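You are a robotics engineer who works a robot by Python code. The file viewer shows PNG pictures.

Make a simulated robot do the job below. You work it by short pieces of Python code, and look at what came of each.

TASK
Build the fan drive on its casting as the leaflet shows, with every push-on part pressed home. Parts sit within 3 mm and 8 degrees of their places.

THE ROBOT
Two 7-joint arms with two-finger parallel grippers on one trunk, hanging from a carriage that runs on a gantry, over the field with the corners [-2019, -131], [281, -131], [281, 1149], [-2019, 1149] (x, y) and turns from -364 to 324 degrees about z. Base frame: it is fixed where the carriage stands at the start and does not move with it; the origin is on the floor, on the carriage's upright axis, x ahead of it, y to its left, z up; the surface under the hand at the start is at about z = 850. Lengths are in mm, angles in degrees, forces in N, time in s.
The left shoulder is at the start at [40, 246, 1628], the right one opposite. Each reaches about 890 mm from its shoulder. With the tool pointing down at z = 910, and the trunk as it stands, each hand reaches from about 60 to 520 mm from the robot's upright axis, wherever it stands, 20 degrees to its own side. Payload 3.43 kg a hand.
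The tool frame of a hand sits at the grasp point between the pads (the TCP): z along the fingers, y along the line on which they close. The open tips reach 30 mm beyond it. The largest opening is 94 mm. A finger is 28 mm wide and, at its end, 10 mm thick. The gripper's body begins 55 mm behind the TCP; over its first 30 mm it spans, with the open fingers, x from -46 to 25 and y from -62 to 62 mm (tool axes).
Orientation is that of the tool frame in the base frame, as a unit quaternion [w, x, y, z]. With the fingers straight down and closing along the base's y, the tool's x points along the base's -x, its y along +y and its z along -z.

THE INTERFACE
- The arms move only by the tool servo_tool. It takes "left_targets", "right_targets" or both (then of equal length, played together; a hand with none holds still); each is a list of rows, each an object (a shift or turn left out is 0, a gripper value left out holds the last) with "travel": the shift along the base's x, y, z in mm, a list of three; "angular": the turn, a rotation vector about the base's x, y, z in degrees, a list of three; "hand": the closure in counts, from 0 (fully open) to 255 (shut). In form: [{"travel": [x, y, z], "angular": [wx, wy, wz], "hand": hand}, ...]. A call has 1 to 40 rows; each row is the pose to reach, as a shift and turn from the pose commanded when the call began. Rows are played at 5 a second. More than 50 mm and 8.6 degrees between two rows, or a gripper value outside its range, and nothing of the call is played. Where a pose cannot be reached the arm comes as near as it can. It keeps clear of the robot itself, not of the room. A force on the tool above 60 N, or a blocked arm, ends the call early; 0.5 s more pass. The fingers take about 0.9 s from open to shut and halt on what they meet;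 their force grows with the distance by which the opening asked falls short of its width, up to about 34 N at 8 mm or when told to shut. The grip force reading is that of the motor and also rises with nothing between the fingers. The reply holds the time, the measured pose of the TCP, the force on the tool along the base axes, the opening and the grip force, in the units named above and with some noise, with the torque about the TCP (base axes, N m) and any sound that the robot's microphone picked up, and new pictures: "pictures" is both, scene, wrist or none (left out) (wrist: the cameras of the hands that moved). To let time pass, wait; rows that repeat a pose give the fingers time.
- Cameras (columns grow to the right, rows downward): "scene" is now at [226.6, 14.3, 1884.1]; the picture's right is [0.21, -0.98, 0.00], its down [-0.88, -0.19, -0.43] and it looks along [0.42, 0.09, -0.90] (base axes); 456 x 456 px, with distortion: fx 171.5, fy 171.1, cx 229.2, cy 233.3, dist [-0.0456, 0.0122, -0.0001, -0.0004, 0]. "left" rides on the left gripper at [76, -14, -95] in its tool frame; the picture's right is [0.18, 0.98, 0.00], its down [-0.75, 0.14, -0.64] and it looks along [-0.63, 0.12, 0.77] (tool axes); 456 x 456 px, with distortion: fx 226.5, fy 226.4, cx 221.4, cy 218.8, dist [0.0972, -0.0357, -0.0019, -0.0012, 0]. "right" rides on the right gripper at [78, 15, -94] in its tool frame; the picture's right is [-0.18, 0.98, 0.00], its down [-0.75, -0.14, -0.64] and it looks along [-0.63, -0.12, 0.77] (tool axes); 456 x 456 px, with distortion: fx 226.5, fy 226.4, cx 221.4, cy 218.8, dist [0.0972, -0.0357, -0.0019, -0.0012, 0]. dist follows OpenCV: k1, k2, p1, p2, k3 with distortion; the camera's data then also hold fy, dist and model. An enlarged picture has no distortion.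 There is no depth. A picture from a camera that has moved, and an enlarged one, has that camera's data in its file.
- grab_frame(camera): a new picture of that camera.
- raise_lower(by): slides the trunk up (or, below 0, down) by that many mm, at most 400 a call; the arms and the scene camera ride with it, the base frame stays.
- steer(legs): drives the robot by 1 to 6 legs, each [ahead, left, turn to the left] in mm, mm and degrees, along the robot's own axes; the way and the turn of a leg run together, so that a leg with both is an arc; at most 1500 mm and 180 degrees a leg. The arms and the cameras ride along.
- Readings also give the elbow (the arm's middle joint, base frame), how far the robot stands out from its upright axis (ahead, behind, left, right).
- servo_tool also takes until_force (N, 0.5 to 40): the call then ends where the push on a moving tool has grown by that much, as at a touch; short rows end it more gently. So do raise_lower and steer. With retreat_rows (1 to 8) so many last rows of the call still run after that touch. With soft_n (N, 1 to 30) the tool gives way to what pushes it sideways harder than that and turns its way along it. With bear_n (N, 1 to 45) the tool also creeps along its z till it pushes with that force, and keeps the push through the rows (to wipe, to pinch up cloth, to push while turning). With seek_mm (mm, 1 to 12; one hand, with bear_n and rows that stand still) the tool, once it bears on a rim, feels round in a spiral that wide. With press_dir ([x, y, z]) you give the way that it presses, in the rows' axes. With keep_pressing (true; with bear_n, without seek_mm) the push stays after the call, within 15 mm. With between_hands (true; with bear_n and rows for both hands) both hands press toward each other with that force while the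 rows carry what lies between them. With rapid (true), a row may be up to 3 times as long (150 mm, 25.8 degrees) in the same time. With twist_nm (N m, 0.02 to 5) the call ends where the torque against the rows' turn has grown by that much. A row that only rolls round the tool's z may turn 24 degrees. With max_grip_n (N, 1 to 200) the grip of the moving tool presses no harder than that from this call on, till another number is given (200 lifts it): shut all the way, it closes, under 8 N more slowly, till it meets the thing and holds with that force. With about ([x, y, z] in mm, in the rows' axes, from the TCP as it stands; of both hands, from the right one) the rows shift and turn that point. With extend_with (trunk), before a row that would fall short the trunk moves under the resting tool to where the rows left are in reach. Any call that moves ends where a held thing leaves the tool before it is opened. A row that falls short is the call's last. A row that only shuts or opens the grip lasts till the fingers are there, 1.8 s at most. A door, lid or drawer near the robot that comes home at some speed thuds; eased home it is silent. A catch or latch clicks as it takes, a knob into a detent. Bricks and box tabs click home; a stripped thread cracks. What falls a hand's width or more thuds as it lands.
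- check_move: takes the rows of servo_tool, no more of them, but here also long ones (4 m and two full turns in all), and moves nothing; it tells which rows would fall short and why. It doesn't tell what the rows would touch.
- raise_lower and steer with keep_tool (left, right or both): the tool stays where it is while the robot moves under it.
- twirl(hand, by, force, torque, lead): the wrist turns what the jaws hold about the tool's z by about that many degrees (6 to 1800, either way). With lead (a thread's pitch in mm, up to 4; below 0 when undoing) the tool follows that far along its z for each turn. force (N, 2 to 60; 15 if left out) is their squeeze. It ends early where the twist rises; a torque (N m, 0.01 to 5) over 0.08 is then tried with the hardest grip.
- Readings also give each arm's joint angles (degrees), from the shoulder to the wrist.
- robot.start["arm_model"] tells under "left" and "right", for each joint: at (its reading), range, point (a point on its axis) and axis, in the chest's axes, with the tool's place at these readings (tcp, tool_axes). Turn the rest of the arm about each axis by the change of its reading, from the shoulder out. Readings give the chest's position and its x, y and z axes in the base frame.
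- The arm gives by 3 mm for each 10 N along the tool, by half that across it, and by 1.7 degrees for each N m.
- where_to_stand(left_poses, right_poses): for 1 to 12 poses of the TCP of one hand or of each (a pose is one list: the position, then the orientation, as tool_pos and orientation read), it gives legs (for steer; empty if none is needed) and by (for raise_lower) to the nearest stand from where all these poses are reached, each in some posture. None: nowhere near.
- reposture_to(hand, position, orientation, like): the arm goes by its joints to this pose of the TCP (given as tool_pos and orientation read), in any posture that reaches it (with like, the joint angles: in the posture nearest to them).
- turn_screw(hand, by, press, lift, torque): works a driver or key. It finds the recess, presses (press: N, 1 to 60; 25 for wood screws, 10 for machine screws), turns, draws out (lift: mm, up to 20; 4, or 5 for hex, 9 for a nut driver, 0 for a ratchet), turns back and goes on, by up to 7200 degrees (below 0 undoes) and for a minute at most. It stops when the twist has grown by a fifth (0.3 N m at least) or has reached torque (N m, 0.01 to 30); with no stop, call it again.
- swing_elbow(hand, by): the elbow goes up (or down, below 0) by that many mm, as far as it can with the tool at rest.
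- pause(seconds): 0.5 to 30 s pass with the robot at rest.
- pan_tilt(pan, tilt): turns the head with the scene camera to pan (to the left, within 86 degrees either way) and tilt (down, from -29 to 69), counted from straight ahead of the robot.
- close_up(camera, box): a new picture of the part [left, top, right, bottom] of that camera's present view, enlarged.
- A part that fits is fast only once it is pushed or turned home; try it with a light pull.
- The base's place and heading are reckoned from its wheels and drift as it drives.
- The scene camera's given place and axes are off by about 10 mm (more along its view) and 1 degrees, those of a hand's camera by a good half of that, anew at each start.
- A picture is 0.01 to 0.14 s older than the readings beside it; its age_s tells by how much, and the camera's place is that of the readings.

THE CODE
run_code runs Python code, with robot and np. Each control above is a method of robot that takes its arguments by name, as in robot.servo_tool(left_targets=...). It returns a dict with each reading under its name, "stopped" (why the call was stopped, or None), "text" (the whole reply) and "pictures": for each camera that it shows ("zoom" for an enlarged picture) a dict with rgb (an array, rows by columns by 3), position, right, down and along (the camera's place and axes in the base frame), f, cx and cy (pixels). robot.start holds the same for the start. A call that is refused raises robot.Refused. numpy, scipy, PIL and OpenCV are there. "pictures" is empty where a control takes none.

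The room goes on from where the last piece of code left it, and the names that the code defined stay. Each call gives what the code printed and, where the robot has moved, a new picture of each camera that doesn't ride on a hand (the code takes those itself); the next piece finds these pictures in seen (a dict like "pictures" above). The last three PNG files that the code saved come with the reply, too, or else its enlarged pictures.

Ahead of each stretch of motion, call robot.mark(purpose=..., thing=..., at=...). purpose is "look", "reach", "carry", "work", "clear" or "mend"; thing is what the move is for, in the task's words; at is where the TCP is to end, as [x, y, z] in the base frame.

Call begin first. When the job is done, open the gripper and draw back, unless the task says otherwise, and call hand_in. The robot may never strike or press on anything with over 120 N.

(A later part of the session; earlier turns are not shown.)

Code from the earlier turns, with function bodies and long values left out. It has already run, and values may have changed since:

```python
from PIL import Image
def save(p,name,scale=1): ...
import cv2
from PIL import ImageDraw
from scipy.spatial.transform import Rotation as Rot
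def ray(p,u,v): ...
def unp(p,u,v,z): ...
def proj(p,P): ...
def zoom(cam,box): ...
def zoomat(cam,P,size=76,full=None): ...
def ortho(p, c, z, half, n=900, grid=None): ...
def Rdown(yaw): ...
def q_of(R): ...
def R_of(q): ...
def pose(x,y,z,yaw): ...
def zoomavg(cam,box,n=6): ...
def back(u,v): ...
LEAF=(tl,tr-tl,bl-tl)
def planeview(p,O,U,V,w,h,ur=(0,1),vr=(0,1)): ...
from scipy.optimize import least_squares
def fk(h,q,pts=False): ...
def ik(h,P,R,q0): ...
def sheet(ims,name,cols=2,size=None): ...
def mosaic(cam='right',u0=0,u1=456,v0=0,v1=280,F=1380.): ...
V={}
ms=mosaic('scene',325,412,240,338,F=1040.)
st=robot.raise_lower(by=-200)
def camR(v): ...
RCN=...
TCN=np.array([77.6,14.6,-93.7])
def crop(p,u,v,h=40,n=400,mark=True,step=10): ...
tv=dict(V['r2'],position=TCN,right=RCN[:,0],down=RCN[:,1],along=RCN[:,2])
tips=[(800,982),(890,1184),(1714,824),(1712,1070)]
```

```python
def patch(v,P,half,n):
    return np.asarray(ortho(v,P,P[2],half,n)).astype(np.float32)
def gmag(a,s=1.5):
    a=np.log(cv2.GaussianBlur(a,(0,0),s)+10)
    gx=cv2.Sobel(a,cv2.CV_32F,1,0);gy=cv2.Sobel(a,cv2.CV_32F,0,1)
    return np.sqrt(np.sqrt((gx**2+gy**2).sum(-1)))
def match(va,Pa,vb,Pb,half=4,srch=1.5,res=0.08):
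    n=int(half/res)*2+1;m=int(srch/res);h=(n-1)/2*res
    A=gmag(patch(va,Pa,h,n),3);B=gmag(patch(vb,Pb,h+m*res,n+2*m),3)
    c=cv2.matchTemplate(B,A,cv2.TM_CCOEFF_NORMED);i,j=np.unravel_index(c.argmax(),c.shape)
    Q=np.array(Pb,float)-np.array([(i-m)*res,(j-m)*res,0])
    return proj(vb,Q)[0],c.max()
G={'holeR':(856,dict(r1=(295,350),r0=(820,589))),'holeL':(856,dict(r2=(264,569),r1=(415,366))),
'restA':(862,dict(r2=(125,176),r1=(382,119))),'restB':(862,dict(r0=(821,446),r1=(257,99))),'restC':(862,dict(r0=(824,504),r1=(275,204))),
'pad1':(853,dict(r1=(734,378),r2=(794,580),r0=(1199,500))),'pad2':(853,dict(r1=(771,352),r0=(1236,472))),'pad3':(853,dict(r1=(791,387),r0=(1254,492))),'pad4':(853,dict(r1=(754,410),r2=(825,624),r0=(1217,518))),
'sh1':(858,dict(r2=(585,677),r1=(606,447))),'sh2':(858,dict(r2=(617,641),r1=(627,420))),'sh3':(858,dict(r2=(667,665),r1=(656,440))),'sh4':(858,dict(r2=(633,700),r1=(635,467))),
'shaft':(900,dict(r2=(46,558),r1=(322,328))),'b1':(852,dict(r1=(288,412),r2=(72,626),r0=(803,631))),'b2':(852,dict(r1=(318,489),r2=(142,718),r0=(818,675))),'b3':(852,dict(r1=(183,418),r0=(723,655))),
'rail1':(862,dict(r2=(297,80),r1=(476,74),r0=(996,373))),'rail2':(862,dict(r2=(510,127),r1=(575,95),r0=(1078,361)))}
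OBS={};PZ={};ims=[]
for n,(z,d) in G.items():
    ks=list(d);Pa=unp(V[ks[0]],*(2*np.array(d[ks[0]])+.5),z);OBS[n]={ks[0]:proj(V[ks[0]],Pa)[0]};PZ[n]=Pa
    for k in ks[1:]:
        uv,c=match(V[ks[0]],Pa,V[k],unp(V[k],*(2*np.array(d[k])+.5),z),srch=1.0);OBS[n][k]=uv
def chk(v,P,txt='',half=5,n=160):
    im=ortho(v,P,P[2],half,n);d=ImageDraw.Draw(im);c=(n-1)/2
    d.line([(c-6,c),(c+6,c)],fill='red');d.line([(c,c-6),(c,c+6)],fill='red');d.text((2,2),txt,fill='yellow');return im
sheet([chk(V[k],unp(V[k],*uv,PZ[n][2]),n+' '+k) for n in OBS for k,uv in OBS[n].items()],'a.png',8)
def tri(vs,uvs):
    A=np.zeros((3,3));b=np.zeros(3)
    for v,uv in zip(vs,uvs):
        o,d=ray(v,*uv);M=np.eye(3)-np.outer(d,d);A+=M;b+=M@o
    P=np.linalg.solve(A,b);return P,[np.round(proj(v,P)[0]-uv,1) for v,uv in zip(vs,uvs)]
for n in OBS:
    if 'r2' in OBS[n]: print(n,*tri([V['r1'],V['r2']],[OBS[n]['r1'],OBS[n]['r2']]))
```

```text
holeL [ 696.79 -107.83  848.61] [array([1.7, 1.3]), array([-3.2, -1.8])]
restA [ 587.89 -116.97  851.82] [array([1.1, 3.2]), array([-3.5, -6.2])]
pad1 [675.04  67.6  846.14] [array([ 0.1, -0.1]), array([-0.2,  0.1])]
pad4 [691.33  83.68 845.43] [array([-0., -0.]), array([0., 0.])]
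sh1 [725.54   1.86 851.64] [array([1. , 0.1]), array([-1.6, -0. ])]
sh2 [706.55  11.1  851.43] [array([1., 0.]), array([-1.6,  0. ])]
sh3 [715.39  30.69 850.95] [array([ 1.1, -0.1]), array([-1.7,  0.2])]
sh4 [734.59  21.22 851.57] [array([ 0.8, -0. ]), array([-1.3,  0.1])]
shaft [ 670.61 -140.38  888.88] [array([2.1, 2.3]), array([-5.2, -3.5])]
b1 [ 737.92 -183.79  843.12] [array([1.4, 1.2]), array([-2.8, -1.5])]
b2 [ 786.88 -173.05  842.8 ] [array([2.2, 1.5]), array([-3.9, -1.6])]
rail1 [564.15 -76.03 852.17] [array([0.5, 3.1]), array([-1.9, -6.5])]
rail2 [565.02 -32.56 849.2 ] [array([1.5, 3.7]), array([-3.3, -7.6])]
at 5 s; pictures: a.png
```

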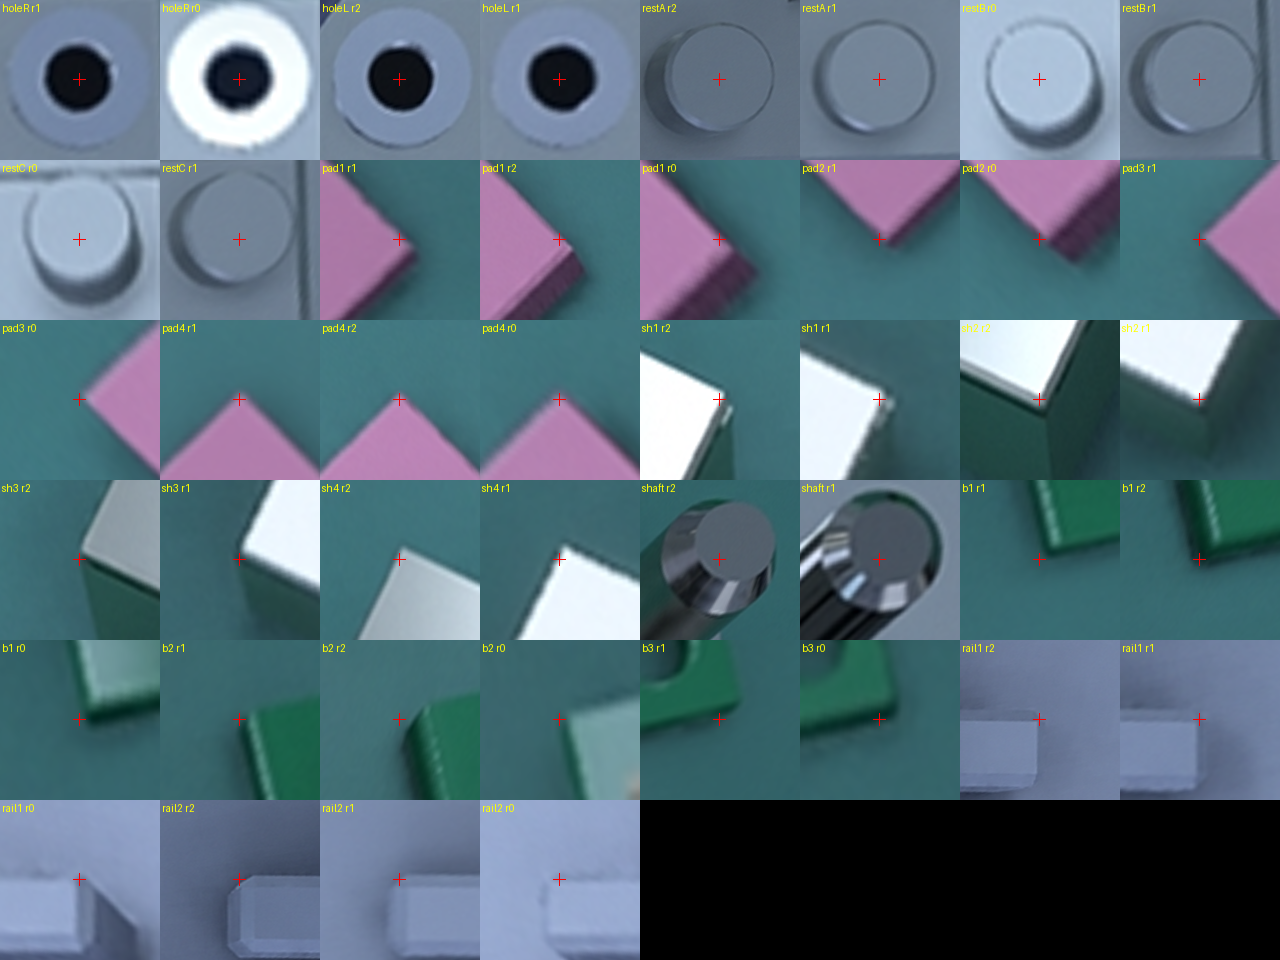

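```python
CAL=np.zeros(6)  # camera correction: shift in tool axes (mm), turn in tool axes (deg)
def tool_of(v):
    R=camR(v)@RCN.T;return np.array(v['position'])-R@TCN,R
def cal(v,c=None,d=None):
    c=CAL if c is None else c
    d=v.get('d',np.zeros(6)) if d is None else d
    P,R=tool_of(v);P=P+d[:3];R=Rot.from_rotvec(d[3:],degrees=True).as_matrix()@R
    Rc=R@Rot.from_rotvec(c[3:],degrees=True).as_matrix()@RCN
    return dict(rgb=v['rgb'],f=v['f'],cx=v['cx'],cy=v['cy'],position=P+R@(TCN+c[:3]),right=Rc[:,0],down=Rc[:,1],along=Rc[:,2],P=P,R=R)
def intool(v,c=None):
    c=CAL if c is None else c
    Rc=Rot.from_rotvec(c[3:],degrees=True).as_matrix()@RCN
    return dict(rgb=v['rgb'],f=v['f'],cx=v['cx'],cy=v['cy'],position=TCN+c[:3],right=Rc[:,0],down=Rc[:,1],along=Rc[:,2])
TIPS=[((799,979),(1,-1)),((891,1185),(-1,-1)),((1714,824),(1,1)),((1709,1069),(-1,1))]
def BA(OBS,tipsig=(3,1,1),zfix={},verbose=True):
    names=[n for n in OBS if len(OBS[n])>1];ks=sorted({k for n in names for k in OBS[n]})
    x0=np.r_[CAL,np.zeros(6*len(ks)),np.concatenate([PZ[n] for n in names])]
    sig=np.array([[2,2,.3,.08,.08,.3] if k=='r0' else [.3,.3,.3,.08,.08,.08] for k in ks])
    def f(x):
        c=x[:6];D=x[6:6+6*len(ks)].reshape(-1,6);X=x[6+6*len(ks):].reshape(-1,3);r=[]
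        for k,d in zip(ks,D):
            v=cal(V[k],c,d);ii=[i for i,n in enumerate(names) if k in OBS[n]]
            r.append((proj(v,X[ii])-np.array([OBS[names[i]][k] for i in ii])).ravel()/0.8)
        t=intool(V['r1'],c)
        for uv,(a,b) in TIPS: r.append((unp(t,*uv,30)[:2]-[14*a,47*b])/np.array(tipsig[:2])/2)
        for n,(z,s) in zfix.items(): r.append([(X[names.index(n)][2]-z)/s])
        return np.concatenate(r+[c/[5,5,6,.6,.6,.6],(D/sig).ravel()])
    s=least_squares(f,x0,loss='soft_l1',f_scale=1.5);x=s.x
    sd=np.sqrt(np.diag(np.linalg.inv(s.jac.T@s.jac)))
    CAL[:]=x[:6];print('CAL',CAL,'sd',sd[:6],'rms',np.sqrt(np.mean(s.fun**2)).round(2))
    for i,k in enumerate(ks): V[k]['d']=x[6+6*i:12+6*i];print(k,V[k]['d'])
    for i,n in enumerate(names):
        PZ[n]=x[6+6*len(ks)+3*i:][:3]
        if verbose: print(n,PZ[n],{k:round(float(np.linalg.norm(proj(cal(V[k]),PZ[n])[0]-uv)),1) for k,uv in OBS[n].items()})
    print('tips',[unp(intool(V['r1']),*uv,30)[:2] for uv,_ in TIPS])
for n in ['rail1','rail2']: OBS[n].pop('r0')
OBS.pop('b1')
BA(OBS)
v=cal(V['r1']);pc=np.array([unp(v,*OBS['pad%d'%i]['r1'],PZ['pad4'][2]) for i in (1,2,3,4)]);print(pc,pc.mean(0))
def now():
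    p=robot.grab_frame(camera='right')['pictures']['right'];P,R=tool_of(p);return P,Rot.from_matrix(R)
def yaw_of(R):
    M=R.as_matrix() if hasattr(R,'as_matrix') else R
    return np.degrees(np.arctan2(-M[0,1],M[1,1]))
def cnt(w): return int(round(np.clip(255*(1-w/94.),0,255)))
def brief(st):
    print({k:st.get(k) for k in ['stopped','time_s','right_tool_pos','right_orientation','right_ft_force','right_torque','right_width','right_grip_force','right_joint angles']})
    ex=[l for l in st['text'].split('\n') if not l.startswith(('time_s','left_','right_tool','right_ori','right_ft','right_tor','right_wid','right_grip','right_joint','right_elbow','trunk travel','robot x','stands out','chest','head pan'))]
    if ex: print('   >>',ex)
def plan(wps,yaw=None,width=None,vmax=40,rad=25,turn=(0,1),hand_from=0,dyaw=None):
    P0,R0=now();pts=[P0]+[np.array(w,float) for w in wps];path=[P0]
    for i in range(1,len(pts)-1):
        a,b,c=pts[i-1:i+2];la,lc=np.linalg.norm(a-b),np.linalg.norm(c-b)
        A=b+(a-b)/la*min(rad,la*.5);C=b+(c-b)/lc*min(rad,lc*.5)
        path+=[(1-t)**2*A+2*t*(1-t)*b+t*t*C for t in np.linspace(0,1,12)]
    path=np.array(path+[pts[-1]]);S=np.r_[0,np.cumsum(np.linalg.norm(np.diff(path,axis=0),axis=1))];L=S[-1]
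    y0=yaw_of(R0);dy=0 if yaw is None else (yaw-y0+180)%360-180
    if dyaw is not None and abs(dy-dyaw)>180: dy+=360*np.sign(dyaw-dy)
    tilt=np.zeros(3) if yaw is None else (Rdown(y0)*R0.inv()).as_rotvec()
    if np.degrees(np.linalg.norm(tilt))<0.3: tilt=tilt*0
    for n in range(1,41):
        t=np.arange(n)+.5;w=np.minimum(1,np.minimum(t,n-t)/2.0);s=np.cumsum(w)/w.sum()
        g=np.clip((s-turn[0])/(turn[1]-turn[0]),0,1)
        if np.diff(np.r_[0,s]).max()*L<=vmax and np.diff(np.r_[0,g]).max()*abs(dy)<=8.3: break
    rows=[]
    for si,gi in zip(s,g):
        p=np.array([np.interp(si*L,S,path[:,j]) for j in range(3)])
        row={'travel':(p-P0).tolist(),'angular':(Rot.from_euler('z',dy*gi,degrees=True)*Rot.from_rotvec(tilt*gi)).as_rotvec(degrees=True).tolist()}
        if width is not None and si>=hand_from: row['hand']=cnt(width)
        rows.append(row)
    return rows
def go(wps,yaw=None,width=None,opts={},**kw):
    global st
    rows=plan(wps,yaw,width,**kw);t=robot.check_move(right_targets=rows)['text']
    if 'every row' not in t: raise RuntimeError(t)
    st=robot.servo_tool(right_targets=rows,**opts);brief(st);return st
def shot(k,**kw):
    V[k]=mosaic(**kw);V[k]['st']=st;P,R=tool_of(V[k]);print(k,'tool',P,'yaw %.2f'%yaw_of(R),'tilt',np.degrees(R[:2,2]));return V[k]
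tgt=[*pc.mean(0)[:2],905]
robot.mark(purpose='reach',thing='thermal pad',at=[float(tgt[0]),float(tgt[1]),881])
go([[tgt[0],tgt[1],930],tgt],45,42)
save(shot('r3'),'a.png',.5)
```

```text
CAL [-2.53  0.96 -6.53 -0.08 -0.25 -0.22] sd [2.78 1.14 2.53 0.15 0.14 0.36] rms 0.29
r0 [ 0.51  1.77 -0.04  0.02  0.02 -0.02]
r1 [ 0.05  0.06  0.09 -0.01 -0.04  0.  ]
r2 [-0.06 -0.1  -0.05 -0.01  0.01  0.  ]
holeR [ 703.37 -169.54  853.66] {'r1': 0.0, 'r0': 0.0}
holeL [ 701.06 -105.25  854.12] {'r2': 0.2, 'r1': 0.4}
restA [ 591.3  -113.91  859.05] {'r2': 0.1, 'r1': 0.3}
restB [ 593.17 -167.83  858.76] {'r0': 0.2, 'r1': 0.2}
restC [ 632.48 -166.67  859.  ] {'r0': 0.1, 'r1': 0.1}
pad1 [679.75  71.69 849.67] {'r1': 0.1, 'r2': 0.1, 'r0': 0.1}
pad2 [662.49  88.38 849.42] {'r1': 0.1, 'r0': 0.1}
pad3 [679.38 105.22 849.41] {'r1': 0.0, 'r0': 0.0}
pad4 [695.84  87.85 849.65] {'r1': 0.2, 'r2': 0.2, 'r0': 0.2}
sh1 [730.48   5.15 856.26] {'r2': 0.1, 'r1': 0.2}
sh2 [711.46  14.44 855.68] {'r2': 0.1, 'r1': 0.1}
sh3 [720.29  34.33 855.32] {'r2': 0.2, 'r1': 0.4}
sh4 [739.54  24.74 856.28] {'r2': 0.1, 'r1': 0.2}
shaft [ 674.4  -137.75  895.02] {'r2': 0.1, 'r1': 0.2}
b2 [ 792.07 -170.44  848.36] {'r1': 1.0, 'r2': 0.5, 'r0': 0.4}
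b3 [ 756.77 -242.8   848.45] {'r1': 0.0, 'r0': 0.1}
rail1 [567.37 -72.79 860.88] {'r2': 0.3, 'r1': 0.7}
rail2 [568.28 -29.86 856.28] {'r2': 0.3, 'r1': 0.7}
tips [array([ 16.05, -46.81]), array([-11.07, -47.03]), array([15.6 , 47.04]), array([-12.45,  46.92])]
[[679.72  71.7  849.65]
 [662.41  88.33 849.65]
 [679.3  105.15 849.65]
 [695.87  87.89 849.65]] [679.32  88.27 849.65]
{'stopped': None, 'time_s': 6.4, 'right_tool_pos': [677.4, 87.5, 905.1], 'right_orientation': [0.002, -0.383, 0.924, -0.002], 'right_ft_force': [-0.2, 0.4, 0.0], 'right_torque': [0.0, -0.01, -0.01], 'right_width': 41.9, 'right_grip_force': 0.0, 'right_joint angles': [21.1, -1.3, -3.8, 69.4, -8.8, -90.3, -12.2]}
   >> ["right joints allow a turn about the tool's z of: [220.0, -300.0]"]
r3 tool [677.45  86.17 905.84] yaw 44.99 tilt [0.34 0.08]
at 7 s; pictures: scene, a.png
```

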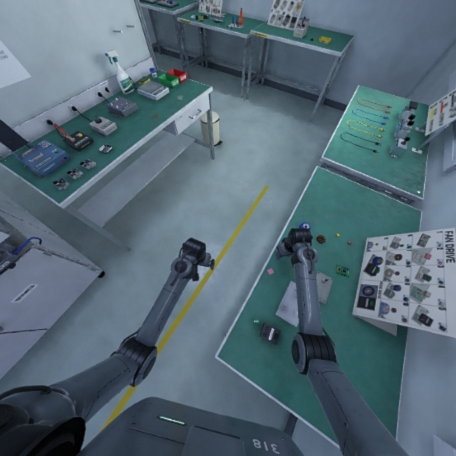

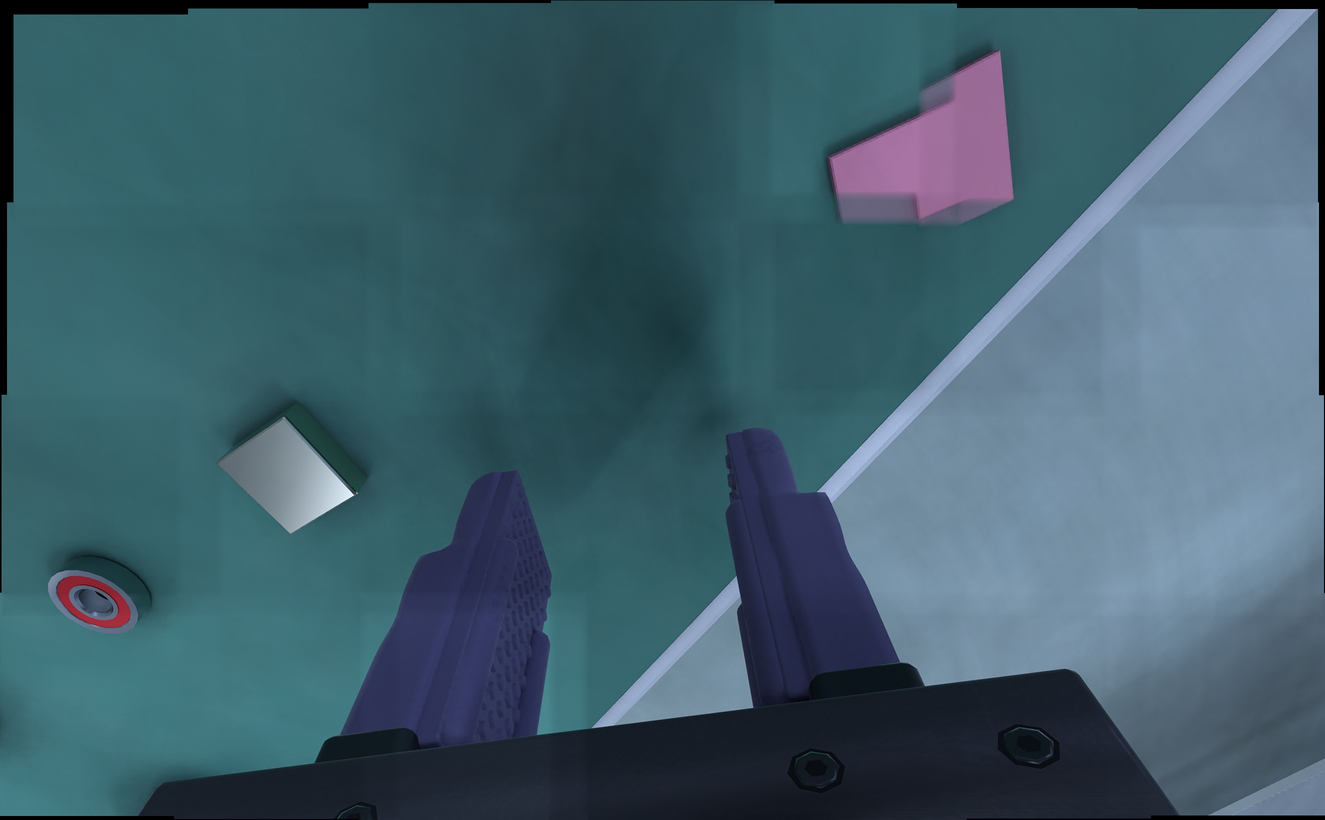

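```python
save(shot('r3'),'a.png',.5)
ms=mosaic('scene',240,380,200,360,F=1040.)
ortho(ms,[620,-60],850,400,1000,50).save('b.png')
```

```text
r3 tool [677.45  86.17 905.84] yaw 44.99 tilt [0.34 0.08]
at 7 s; pictures: a.png, b.png
```

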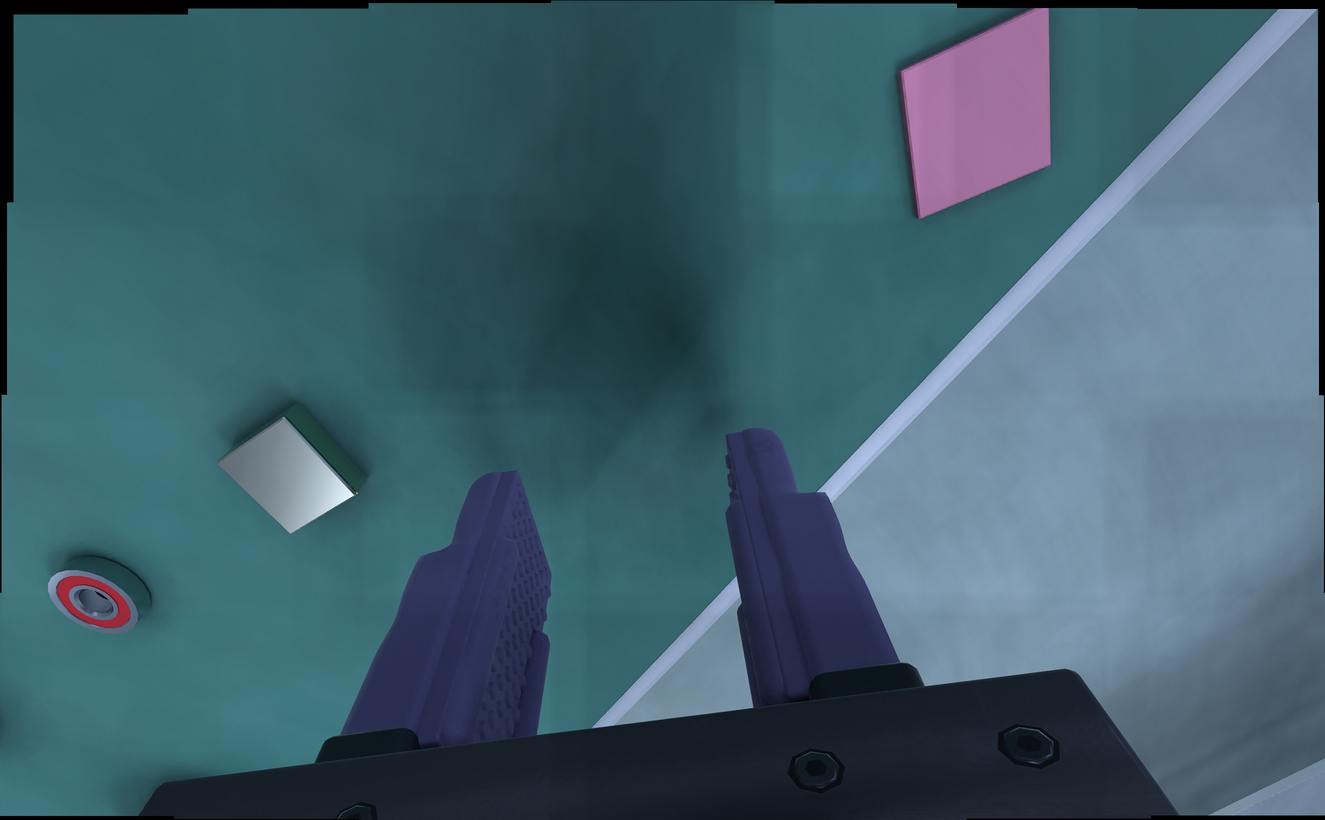

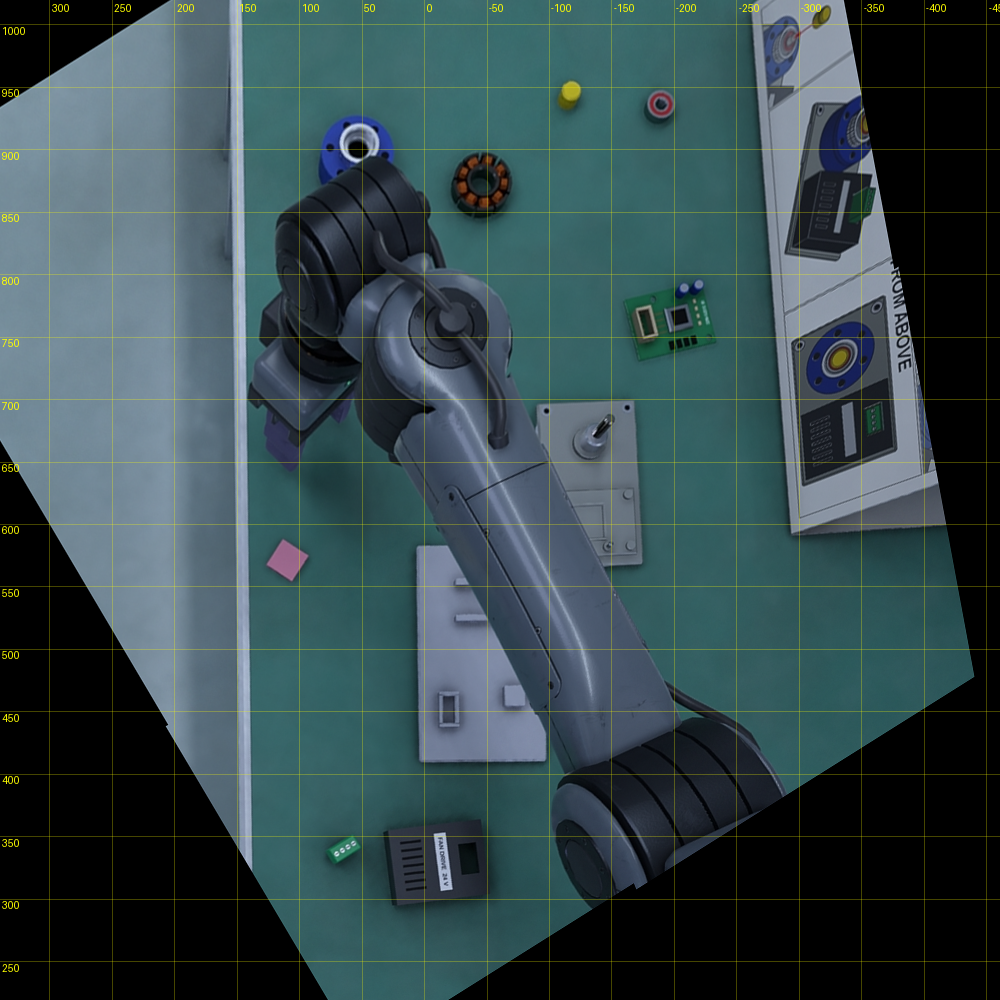

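```python
def tool_of(v):
    R=camR(v)@RCN.T;P=np.array(v['position'])-R@TCN
    if 'st' in v:
        P=(P+np.array(v['st']['right_tool_pos']))/2
        R=Rot.from_matrix([R,R_of(v['st']['right_orientation']).as_matrix()]).mean().as_matrix()
    return P,R
def now():
    p=dict(robot.grab_frame(camera='right')['pictures']['right'],st=st);P,R=tool_of(p);return P,Rot.from_matrix(R)
def addobs(k,names,ref=None,srch=2.5,half=4):
    ims=[]
    for n in names:
        r=ref or list(OBS[n])[0];va=cal(V[r]);Pa=unp(va,*OBS[n][r],PZ[n][2]);vb=cal(V[k])
        uv,c=match(va,Pa,vb,PZ[n],half=half,srch=srch);OBS[n][k]=uv;Pb=unp(vb,*uv,PZ[n][2]);print(n,Pb-PZ[n],round(float(c),2))
        ims+=[chk(va,Pa,n+' '+r),chk(vb,Pb,n+' '+k)]
    return ims
OBS['brg']={'r1':np.array([1129.,1066.])};PZ['brg']=unp(cal(V['r1']),1129,1066,854.5)
ims=addobs('r3',['sh1','sh2','sh3','sh4'])+addobs('r3',['brg'],half=9)
sheet(ims,'a.png',6)
BA(OBS)
def pinkquad(v,z,c,half=25):
    n=1001;a=np.asarray(ortho(v,c,z,half,n)).astype(float)
    m=((a[...,0]-a[...,1])>25)&(a[...,0]>125)
    cs=max(cv2.findContours(m.astype(np.uint8),cv2.RETR_EXTERNAL,cv2.CHAIN_APPROX_NONE)[0],key=len)
    (u,w),(a1,a2),an=cv2.minAreaRect(cs);s=2*half/(n-1)
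    return np.array([c[0]+half-w*s,c[1]+half-u*s]),(a1*s,a2*s),(-an)%90
v=cal(V['r3']);z=PZ['pad4'][2];print(pinkquad(v,z,unp(v,1960,230,z)))
```

```text
sh1 [-0.8  -0.56  0.  ] 0.92
sh2 [-0.8  -0.64  0.  ] 0.89
sh3 [-0.32 -0.8   0.  ] 0.86
sh4 [-0.64 -0.4   0.  ] 0.98
brg [-0.08 -0.96  0.  ] 0.8
CAL [-4.24  0.69 -6.04 -0.07 -0.15 -0.26] sd [1.6  0.95 2.37 0.14 0.13 0.34] rms 0.34
r0 [-0.01  1.56 -0.02  0.03  0.02  0.01]
r1 [ 0.05  0.02  0.04 -0.01 -0.04 -0.01]
r2 [-0.05 -0.1   0.   -0.01  0.    0.  ]
r3 [ 0.    0.04 -0.02 -0.01  0.01  0.01]
holeR [ 704.55 -169.52  852.64] {'r1': 0.0, 'r0': 0.0}
holeL [ 702.14 -105.12  853.15] {'r2': 0.2, 'r1': 0.4}
restA [ 592.26 -113.81  858.45] {'r2': 0.1, 'r1': 0.2}
restB [ 594.22 -167.92  857.84] {'r0': 0.2, 'r1': 0.1}
restC [ 633.58 -166.72  858.04] {'r0': 0.1, 'r1': 0.1}
pad1 [680.65  71.98 848.59] {'r1': 0.2, 'r2': 0.1, 'r0': 0.1}
pad2 [663.36  88.68 848.33] {'r1': 0.1, 'r0': 0.1}
pad3 [680.24 105.53 848.33] {'r1': 0.0, 'r0': 0.0}
pad4 [696.74  88.16 848.57] {'r1': 0.2, 'r2': 0.2, 'r0': 0.2}
sh1 [731.38   5.4  855.19] {'r2': 0.3, 'r1': 0.4, 'r3': 0.3}
sh2 [712.18  14.67 854.82] {'r2': 0.4, 'r1': 0.6, 'r3': 0.5}
sh3 [721.11  34.5  854.72] {'r2': 1.3, 'r1': 0.2, 'r3': 0.7}
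sh4 [740.9   25.15 854.75] {'r2': 0.4, 'r1': 0.5, 'r3': 0.3}
shaft [ 675.53 -137.6   894.23] {'r2': 0.1, 'r1': 0.3}
b2 [ 793.33 -170.34  847.2 ] {'r1': 0.9, 'r2': 0.4, 'r0': 0.5}
b3 [ 758.04 -242.8   847.46] {'r1': 0.0, 'r0': 0.0}
rail1 [568.28 -72.66 860.37] {'r2': 0.3, 'r1': 0.6}
rail2 [569.15 -29.72 855.84] {'r2': 0.3, 'r1': 0.7}
brg [794.79 -13.15 854.33] {'r1': 0.1, 'r3': 0.1}
tips [array([ 14.78, -46.77]), array([-12.19, -46.95]), array([14.41, 46.65]), array([-13.47,  46.54])]
(array([587.37, 100.84]), (24.184930419921876, 24.101724243164064), 56.3099365234375)
at 7 s; pictures: a.png
```

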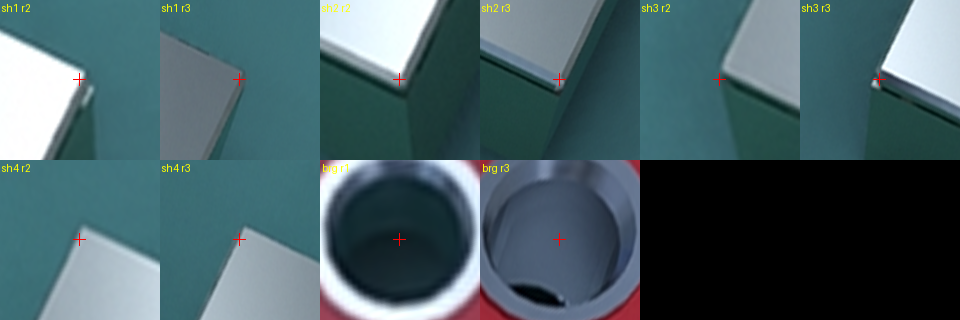

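```python
robot.mark(purpose='reach',thing='thermal pad',at=[587.5,101,877])
go([[587.5,101,905],[587.5,101,889]],56.3,rad=15)
v=cal(shot('r4'));save(v,'a.png',.5)
print(pinkquad(v,z,[587.4,100.8]))
```

```text
{'stopped': None, 'time_s': 7.9, 'right_tool_pos': [587.8, 101.6, 889.1], 'right_orientation': [-0.003, -0.472, 0.882, 0.001], 'right_ft_force': [-0.3, 0.0, 0.0], 'right_torque': [-0.01, -0.01, 0.01], 'right_width': 41.9, 'right_grip_force': 0.1, 'right_joint angles': [8.3, -2.0, -8.7, 83.6, -12.9, -92.6, -14.5]}
   >> ["right joints allow a turn about the tool's z of: [200.0, -220.0]"]
r4 tool [588.55 101.56 889.39] yaw 56.34 tilt [-0.34 -0.09]
(array([594.87, 109.98]), (2.725466728210449, 4.644866180419922), 61.3895378112793)
at 8 s; pictures: scene, a.png
```

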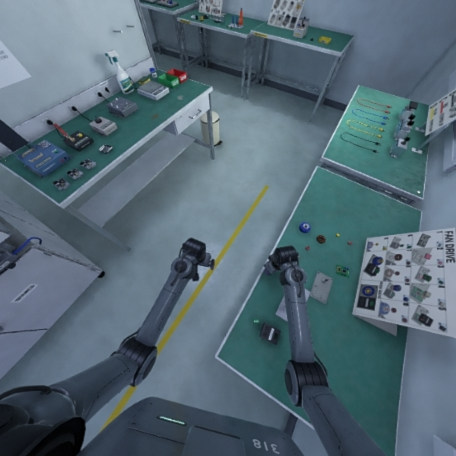

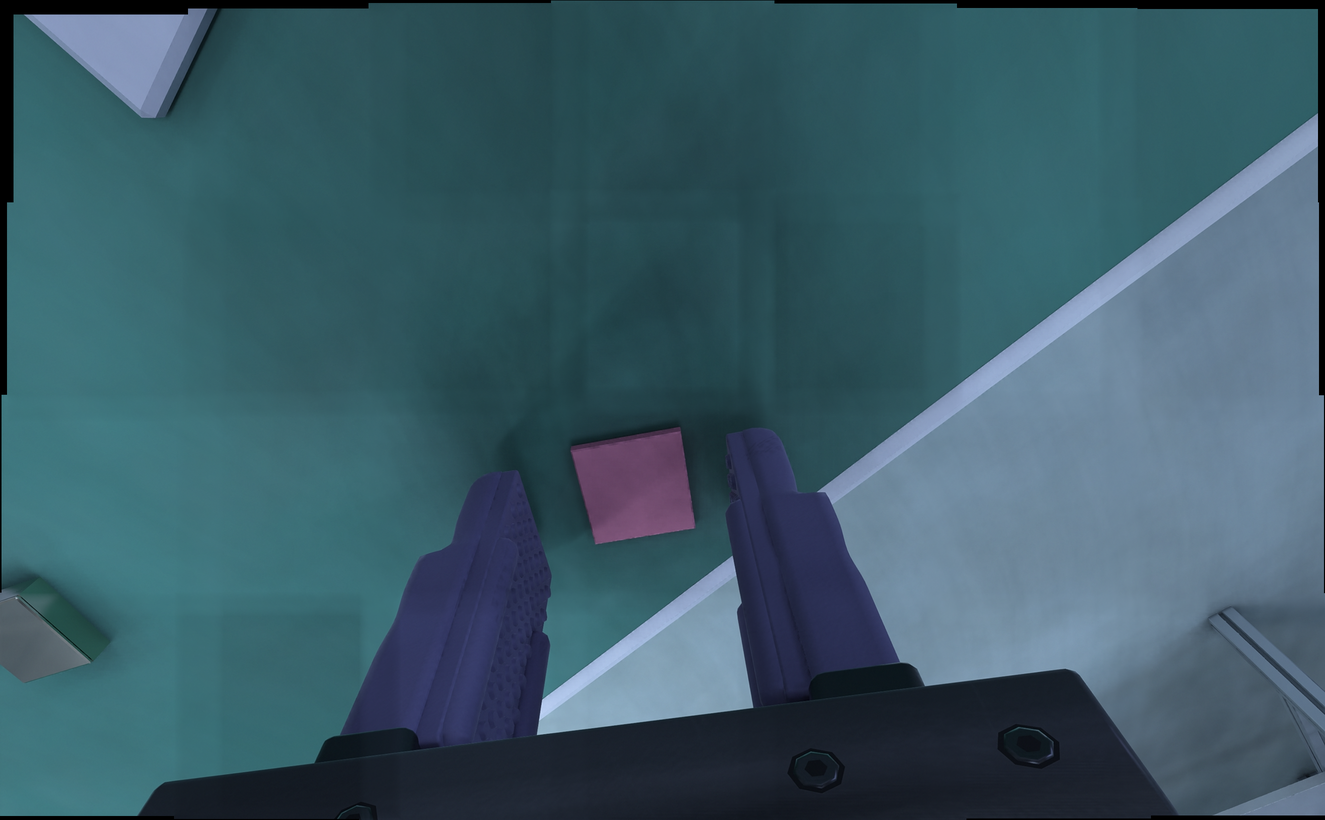

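```python
from scipy.ndimage import map_coordinates,gaussian_filter1d
def edgepts(v,uv,nrm,w=6,chan=None,sign=0):
    s=np.arange(-w-3,w+3.01,.25);out=[];sc=[]
    for p,n in zip(uv,nrm):
        t=np.array([-n[1],n[0]]);pts=p+s[:,None,None]*n+np.arange(-2,3)[None,:,None]*t
        a=cv2.remap(v['rgb'],pts[...,0].astype(np.float32),pts[...,1].astype(np.float32),cv2.INTER_LINEAR).astype(float).mean(1)
        g=gaussian_filter1d(a,4,axis=0,order=1)
        g=np.linalg.norm(g,axis=1) if chan is None else (g@np.array(chan)*sign if sign else np.abs(g@np.array(chan)))
        g[np.abs(s)>w]=-1e9;i=g.argmax();out.append(p+s[i]*n);sc.append(g[i])
    return np.array(out),np.array(sc)
def fitline(v,a,b,w=6,rng=(.1,.9),**kw):
    a,b=np.array(a,float),np.array(b,float);d=(b-a)/np.linalg.norm(b-a);n=np.array([d[1],-d[0]])
    P,_=edgepts(v,a+np.linspace(*rng,30)[:,None]*(b-a),[n]*30,w,**kw)
    vx,vy,x0,y0=cv2.fitLine(P.astype(np.float32),cv2.DIST_L1,0,.01,.01).ravel().astype(float)
    return np.cross([x0,y0,1],[x0+vx,y0+vy,1])
def fitquad(v,cs,w=6,**kw):
    L=[fitline(v,cs[i],cs[(i+1)%4],w,**kw) for i in range(4)]
    X=[np.cross(L[i-1],L[i]) for i in range(4)];return np.array([x[:2]/x[2] for x in X])
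def quadinfo(v,cs,z):
    Q=np.array([unp(v,*c,z) for c in cs]);E=np.roll(Q,-1,0)-Q
    return Q.mean(0),np.linalg.norm(E,axis=1),(np.degrees(np.arctan2(E[:,1],E[:,0]))+45)%90-45
q3=fitquad(V['r3'],2*np.array([(903,71),(1048,5),(1050,164),(920,217)]),chan=[1,0,0]);q4=fitquad(V['r4'],2*np.array([(572,451),(681,433),(695,528),(596,544)]),chan=[1,0,0])
print(quadinfo(cal(V['r3']),q3,z),quadinfo(cal(V['r4']),q4,z))
for i in range(4): OBS['pn%d'%i]={'r3':q3[i],'r4':q4[i]};PZ['pn%d'%i]=unp(cal(V['r4']),*q4[i],z)
addobs('r4',['sh2','sh3','sh4'])
BA(OBS,verbose=False);z=PZ['pn0'][2]
c,_,an=quadinfo(cal(V['r4']),q4,z);print(c,an,cal(V['r4'])['P'])
d=c-cal(V['r4'])['P']
if np.linalg.norm(d[:2])<3:
    rows=[{'travel':[d[0],d[1],-h]} for h in [4,8,10,11,12,13,14,15,16,17,18]]
    st=robot.servo_tool(right_targets=rows,until_force=3);brief(st)
    save(shot('r5'),'a.png',.5)
```

```text
(array([587.39, 100.86, 848.57]), array([24.19, 24.21, 24.2 , 24.2 ]), array([-33.74, -33.71, -33.75, -33.74])) (array([588.11, 101.76, 848.57]), array([24.18, 24.17, 24.05, 24.17]), array([-33.6 , -33.75, -33.58, -33.43]))
sh2 [0.4  2.48 0.  ] 0.35
sh3 [0.32 1.44 0.  ] 0.81
sh4 [1.12 1.04 0.  ] 0.97
CAL [-2.58  1.74 -6.59 -0.02 -0.18  0.09] sd [1.21 0.9  2.36 0.13 0.12 0.24] rms 0.99
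r0 [-1.32  2.37 -0.04  0.03  0.04  0.03]
r1 [ 0.02  0.06 -0.03  0.   -0.02  0.  ]
r2 [-0.04 -0.12  0.09 -0.01 -0.01 -0.  ]
r3 [ 0.33  0.21 -0.18 -0.   -0.03  0.07]
r4 [-0.25 -0.19  0.16 -0.01  0.02 -0.08]
tips [array([ 16.45, -46.51]), array([-10.67, -46.86]), array([15.55, 47.35]), array([-12.47,  47.08])]
[586.44 100.35 849.59] [-34.01 -34.18 -33.98 -33.86] [588.3  101.37 889.54]
{'stopped': "stopped in row 5 (right hand): the force on the tool changed by as much as was asked; the commanded pose now lies on the row's line, as far along as the tool got", 'time_s': 9.3, 'right_tool_pos': [585.8, 99.7, 880.3], 'right_orientation': [-0.003, -0.471, 0.882, 0.001], 'right_ft_force': [-0.1, 0.0, -0.3], 'right_torque': [0.01, 0.0, 0.0], 'right_width': 41.9, 'right_grip_force': 0.1, 'right_joint angles': [8.1, -1.7, -9.0, 82.3, -12.8, -91.1, -14.3]}
   >> ["right joints allow a turn about the tool's z of: [180.0, -300.0]", "stopped in row 5 (right hand): the force on the tool changed by as much as was asked; the commanded pose now lies on the row's line, as far along as the tool got"]
r5 tool [586.26  99.86 880.17] yaw 56.26 tilt [-0.32 -0.02]
at 9 s; pictures: scene, a.png
```

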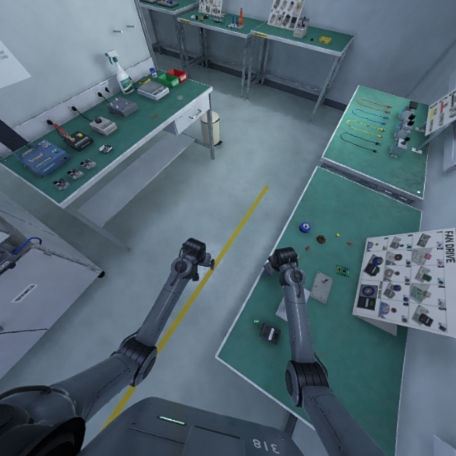

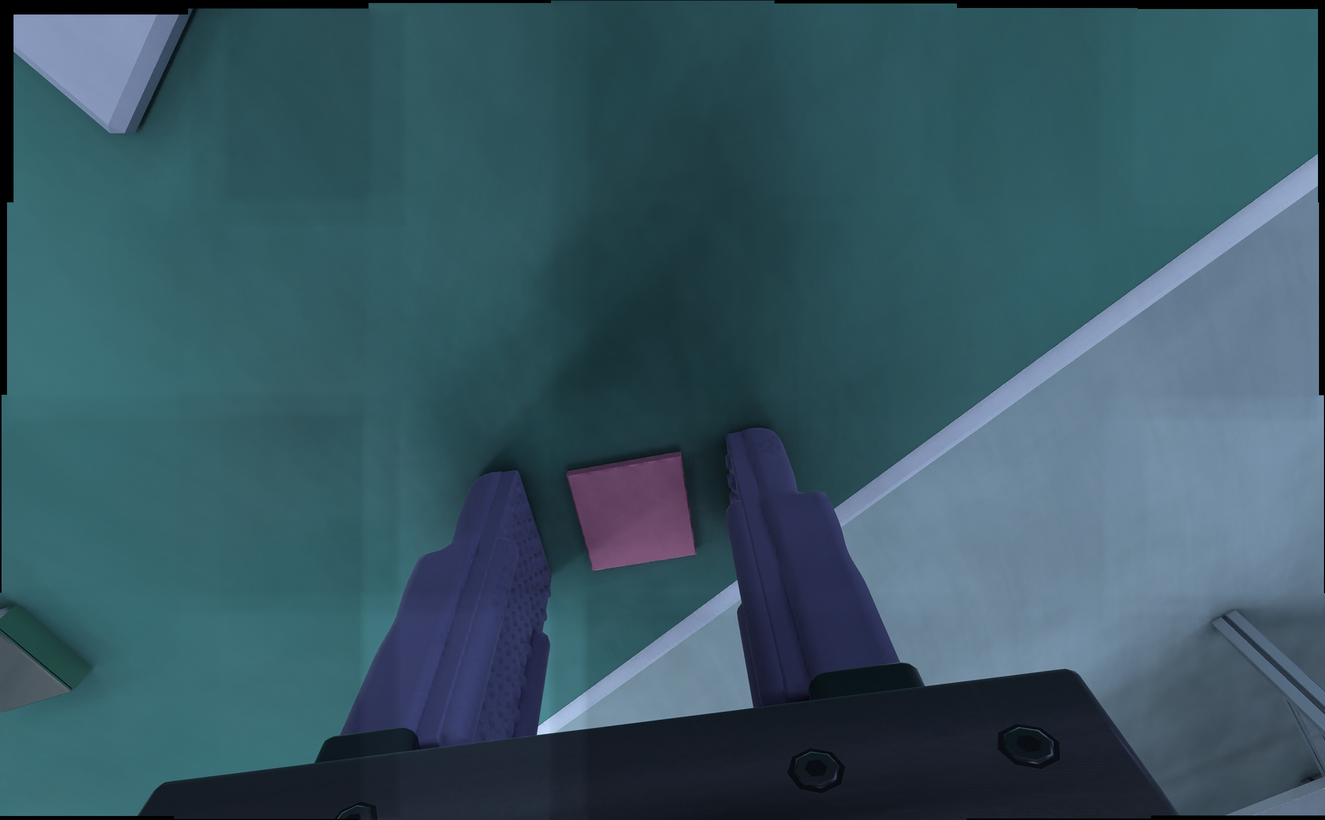

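```python
OBS['sh2'].pop('r4')
q5=fitquad(V['r5'],2*np.array([(568,476),(681,458),(695,554),(593,570)]),chan=[1,0,0])
for i in range(4): OBS['pn%d'%i]['r5']=q5[i]
def BA(OBS,zfix={},verbose=False):
    names=[n for n in OBS if len(OBS[n])>1];ks=sorted({k for n in names for k in OBS[n]})
    x0=np.r_[CAL,np.zeros(6*len(ks)),np.concatenate([PZ[n] for n in names])]
    sig=np.array([[2,2,.3,.08,.08,.3] if k=='r0' else [.3,.3,.3,.06,.06,.06] for k in ks])
    def f(x):
        c=x[:6];D=x[6:6+6*len(ks)].reshape(-1,6);X=x[6+6*len(ks):].reshape(-1,3);r=[]
        for k,d in zip(ks,D):
            v=cal(V[k],c,d);ii=[i for i,n in enumerate(names) if k in OBS[n]]
            r.append((proj(v,X[ii])-np.array([OBS[names[i]][k] for i in ii])).ravel()/0.8)
        t=intool(V['r1'],c);T=np.array([unp(t,*uv,30)[:2] for uv,_ in TIPS])
        r.append([T[:,0].mean()/1.5,T[:,1].mean()/.3,(T[0,1]+T[2,1]-T[1,1]-T[3,1])/.3,(T[0,0]-T[2,0])/.3])
        for n,(z,s) in zfix.items(): r.append([(X[names.index(n)][2]-z)/s])
        return np.concatenate(r+[c/[5,5,7,.6,.6,.6],(D/sig).ravel()])
    s=least_squares(f,x0,loss='soft_l1',f_scale=1.5,max_nfev=25);x=s.x
    sd=np.sqrt(np.diag(np.linalg.inv(s.jac.T@s.jac)))
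    CAL[:]=x[:6];print('CAL',CAL,'sd',sd[:6],'rms',np.sqrt(np.mean(s.fun**2)).round(2))
    for i,k in enumerate(ks): V[k]['d']=x[6+6*i:12+6*i];print(k,V[k]['d'])
    for i,n in enumerate(names):
        PZ[n]=x[6+6*len(ks)+3*i:][:3]
        if verbose: print(n,PZ[n],{k:round(float(np.linalg.norm(proj(cal(V[k]),PZ[n])[0]-uv)),1) for k,uv in OBS[n].items()})
    print('tips',[unp(intool(V['r1']),*uv,30)[:2] for uv,_ in TIPS])
ZF={'pn0':(852,.6),'pn2':(852,.6),'pad4':(852,.6),'pad2':(852,.6)}
BA(OBS,ZF,True)
v=cal(V['r5']);print(quadinfo(v,q5,PZ['pn0'][2]),v['P'])
def grip(w,f=None,n=1):
    global st
    o={} if f is None else {'max_grip_n':f}
    st=robot.servo_tool(right_targets=[{'hand':cnt(w)}]*n,**o);brief(st)
grip(0,10)
NEAR=dict(u0=150,u1=296,v0=116,v1=262)
save(shot('r6',**NEAR),'a.png')
```

```text
CAL [-2.81  1.35 -9.2   0.01 -0.22 -0.34] sd [0.9  0.49 0.67 0.11 0.1  0.14] rms 0.54
r0 [ 0.3   1.42 -0.02  0.03  0.02  0.01]
r1 [-0.03  0.06  0.02  0.   -0.01 -0.  ]
r2 [ 0.02 -0.17  0.05 -0.01 -0.01  0.  ]
r3 [ 0.1   0.42 -0.17 -0.   -0.02  0.04]
r4 [-0.51 -0.51 -0.23  0.    0.01 -0.05]
r5 [ 0.29  0.11  0.48 -0.    0.   -0.  ]
holeR [ 703.45 -169.22  856.59] {'r1': 0.0, 'r0': 0.0}
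holeL [ 701.04 -104.95  856.84] {'r2': 0.2, 'r1': 0.4}
restA [ 591.26 -113.85  861.83] {'r2': 0.1, 'r1': 0.3}
restB [ 593.24 -167.78  861.68] {'r0': 0.2, 'r1': 0.2}
restC [ 632.55 -166.51  861.91] {'r0': 0.0, 'r1': 0.0}
pad1 [679.3  72.  852.1] {'r1': 0.1, 'r2': 0.1, 'r0': 0.1}
pad2 [661.97  88.61 851.9 ] {'r1': 0.1, 'r0': 0.1}
pad3 [678.86 105.53 851.78] {'r1': 0.0, 'r0': 0.0}
pad4 [695.37  88.21 852.04] {'r1': 0.1, 'r2': 0.2, 'r0': 0.2}
sh1 [730.07   5.54 858.86] {'r2': 0.3, 'r1': 0.4, 'r3': 0.3}
sh2 [710.85  14.76 858.5 ] {'r2': 0.2, 'r1': 0.6, 'r3': 0.4}
sh3 [720.12  34.7  857.75] {'r2': 0.7, 'r1': 0.5, 'r3': 2.5, 'r4': 0.8}
sh4 [739.27  25.24 858.77] {'r2': 0.4, 'r1': 0.2, 'r3': 0.7, 'r4': 0.4}
shaft [ 674.45 -137.45  897.83] {'r2': 0.1, 'r1': 0.2}
b2 [ 792.15 -169.91  851.23] {'r1': 0.9, 'r2': 0.4, 'r0': 0.5}
b3 [ 756.99 -242.33  851.55] {'r1': 0.0, 'r0': 0.0}
rail1 [567.22 -72.77 863.61] {'r2': 0.3, 'r1': 0.7}
rail2 [568.03 -29.83 858.96] {'r2': 0.3, 'r1': 0.7}
brg [793.53 -12.9  857.99] {'r1': 0.2, 'r3': 0.1}
pn0 [589.65  83.76 851.83] {'r3': 0.2, 'r4': 1.1, 'r5': 1.4}
pn1 [569.62  97.   851.98] {'r3': 0.5, 'r4': 0.3, 'r5': 1.0}
pn2 [583.   117.   852.21] {'r3': 0.4, 'r4': 0.7, 'r5': 0.9}
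pn3 [603.02 103.89 851.9 ] {'r3': 0.5, 'r4': 0.2, 'r5': 0.8}
tips [array([ 14.44, -47.81]), array([-13.25, -47.97]), array([14.26, 47.98]), array([-14.34,  47.92])]
(array([586.37, 100.49, 851.83]), array([23.78, 24.33, 23.77, 24.29]), array([-33.48, -33.87, -33.57, -33.83])) [586.55  99.97 880.66]
{'stopped': None, 'time_s': 11.2, 'right_tool_pos': [585.4, 100.4, 880.8], 'right_orientation': [-0.003, -0.471, 0.882, 0.001], 'right_ft_force': [-0.4, 0.1, -0.5], 'right_torque': [-0.01, -0.02, -0.02], 'right_width': 23.4, 'right_grip_force': 9.5, 'right_joint angles': [8.1, -1.7, -9.1, 82.3, -12.7, -91.1, -14.2]}
   >> ['right_mean force: [-0.05, 0.03, 0.07]', "right joints allow a turn about the tool's z of: [180.0, -300.0]"]
r6 tool [586.22 100.34 880.42] yaw 56.24 tilt [-0.33 -0.02]
at 11 s; pictures: scene, a.png
```

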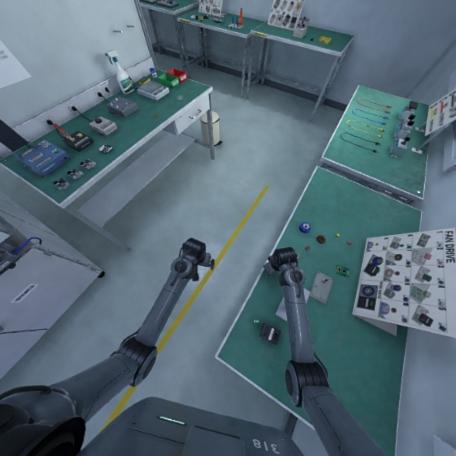

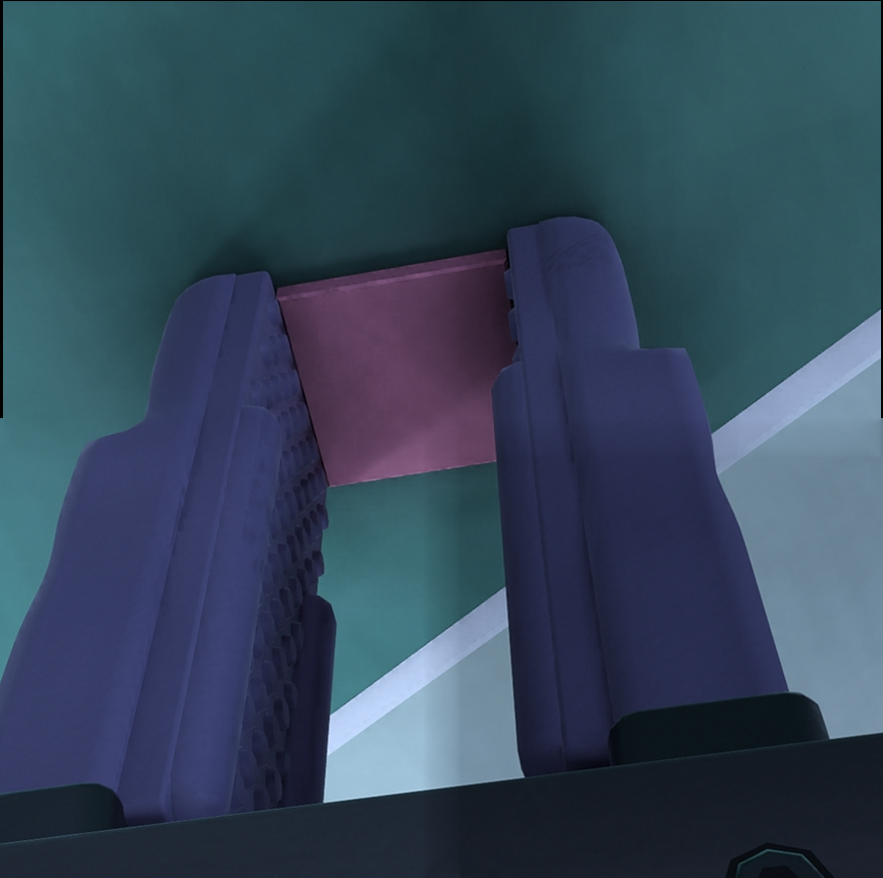

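```python
def stretch(im,g=0.8):
    a=np.asarray(im).astype(float);m=a.sum(-1)>0;lo,hi=np.percentile(a[m],[0.3,99.7]);return Image.fromarray((((a-lo)/(hi-lo)).clip(0,1)**g*255).astype(np.uint8))
def og(v,c,z,half,n=800,grid=5,g=.8):
    im=stretch(ortho(v,c,z,half,n),g)
    if grid:
        d=ImageDraw.Draw(im,'RGBA')
        for x in np.arange(np.ceil((c[0]-half)/grid)*grid,c[0]+half,grid):
            w=(c[0]+half-x)/(2*half)*(n-1);d.line([(0,w),(n,w)],fill=(255,255,0,60));d.text((2,w),'%g'%x,fill=(255,50,50,255))
        for y in np.arange(np.ceil((c[1]-half)/grid)*grid,c[1]+half,grid):
            u=(c[1]+half-y)/(2*half)*(n-1);d.line([(u,0),(u,n)],fill=(255,255,0,60));d.text((u+2,2),'%g'%y,fill=(255,50,50,255))
    return im
sheet([og(cal(V[k]),[612,-140],860,40) for k in ['r1','r2']],'a.png')
```

```text
at 11 s; pictures: a.png
```

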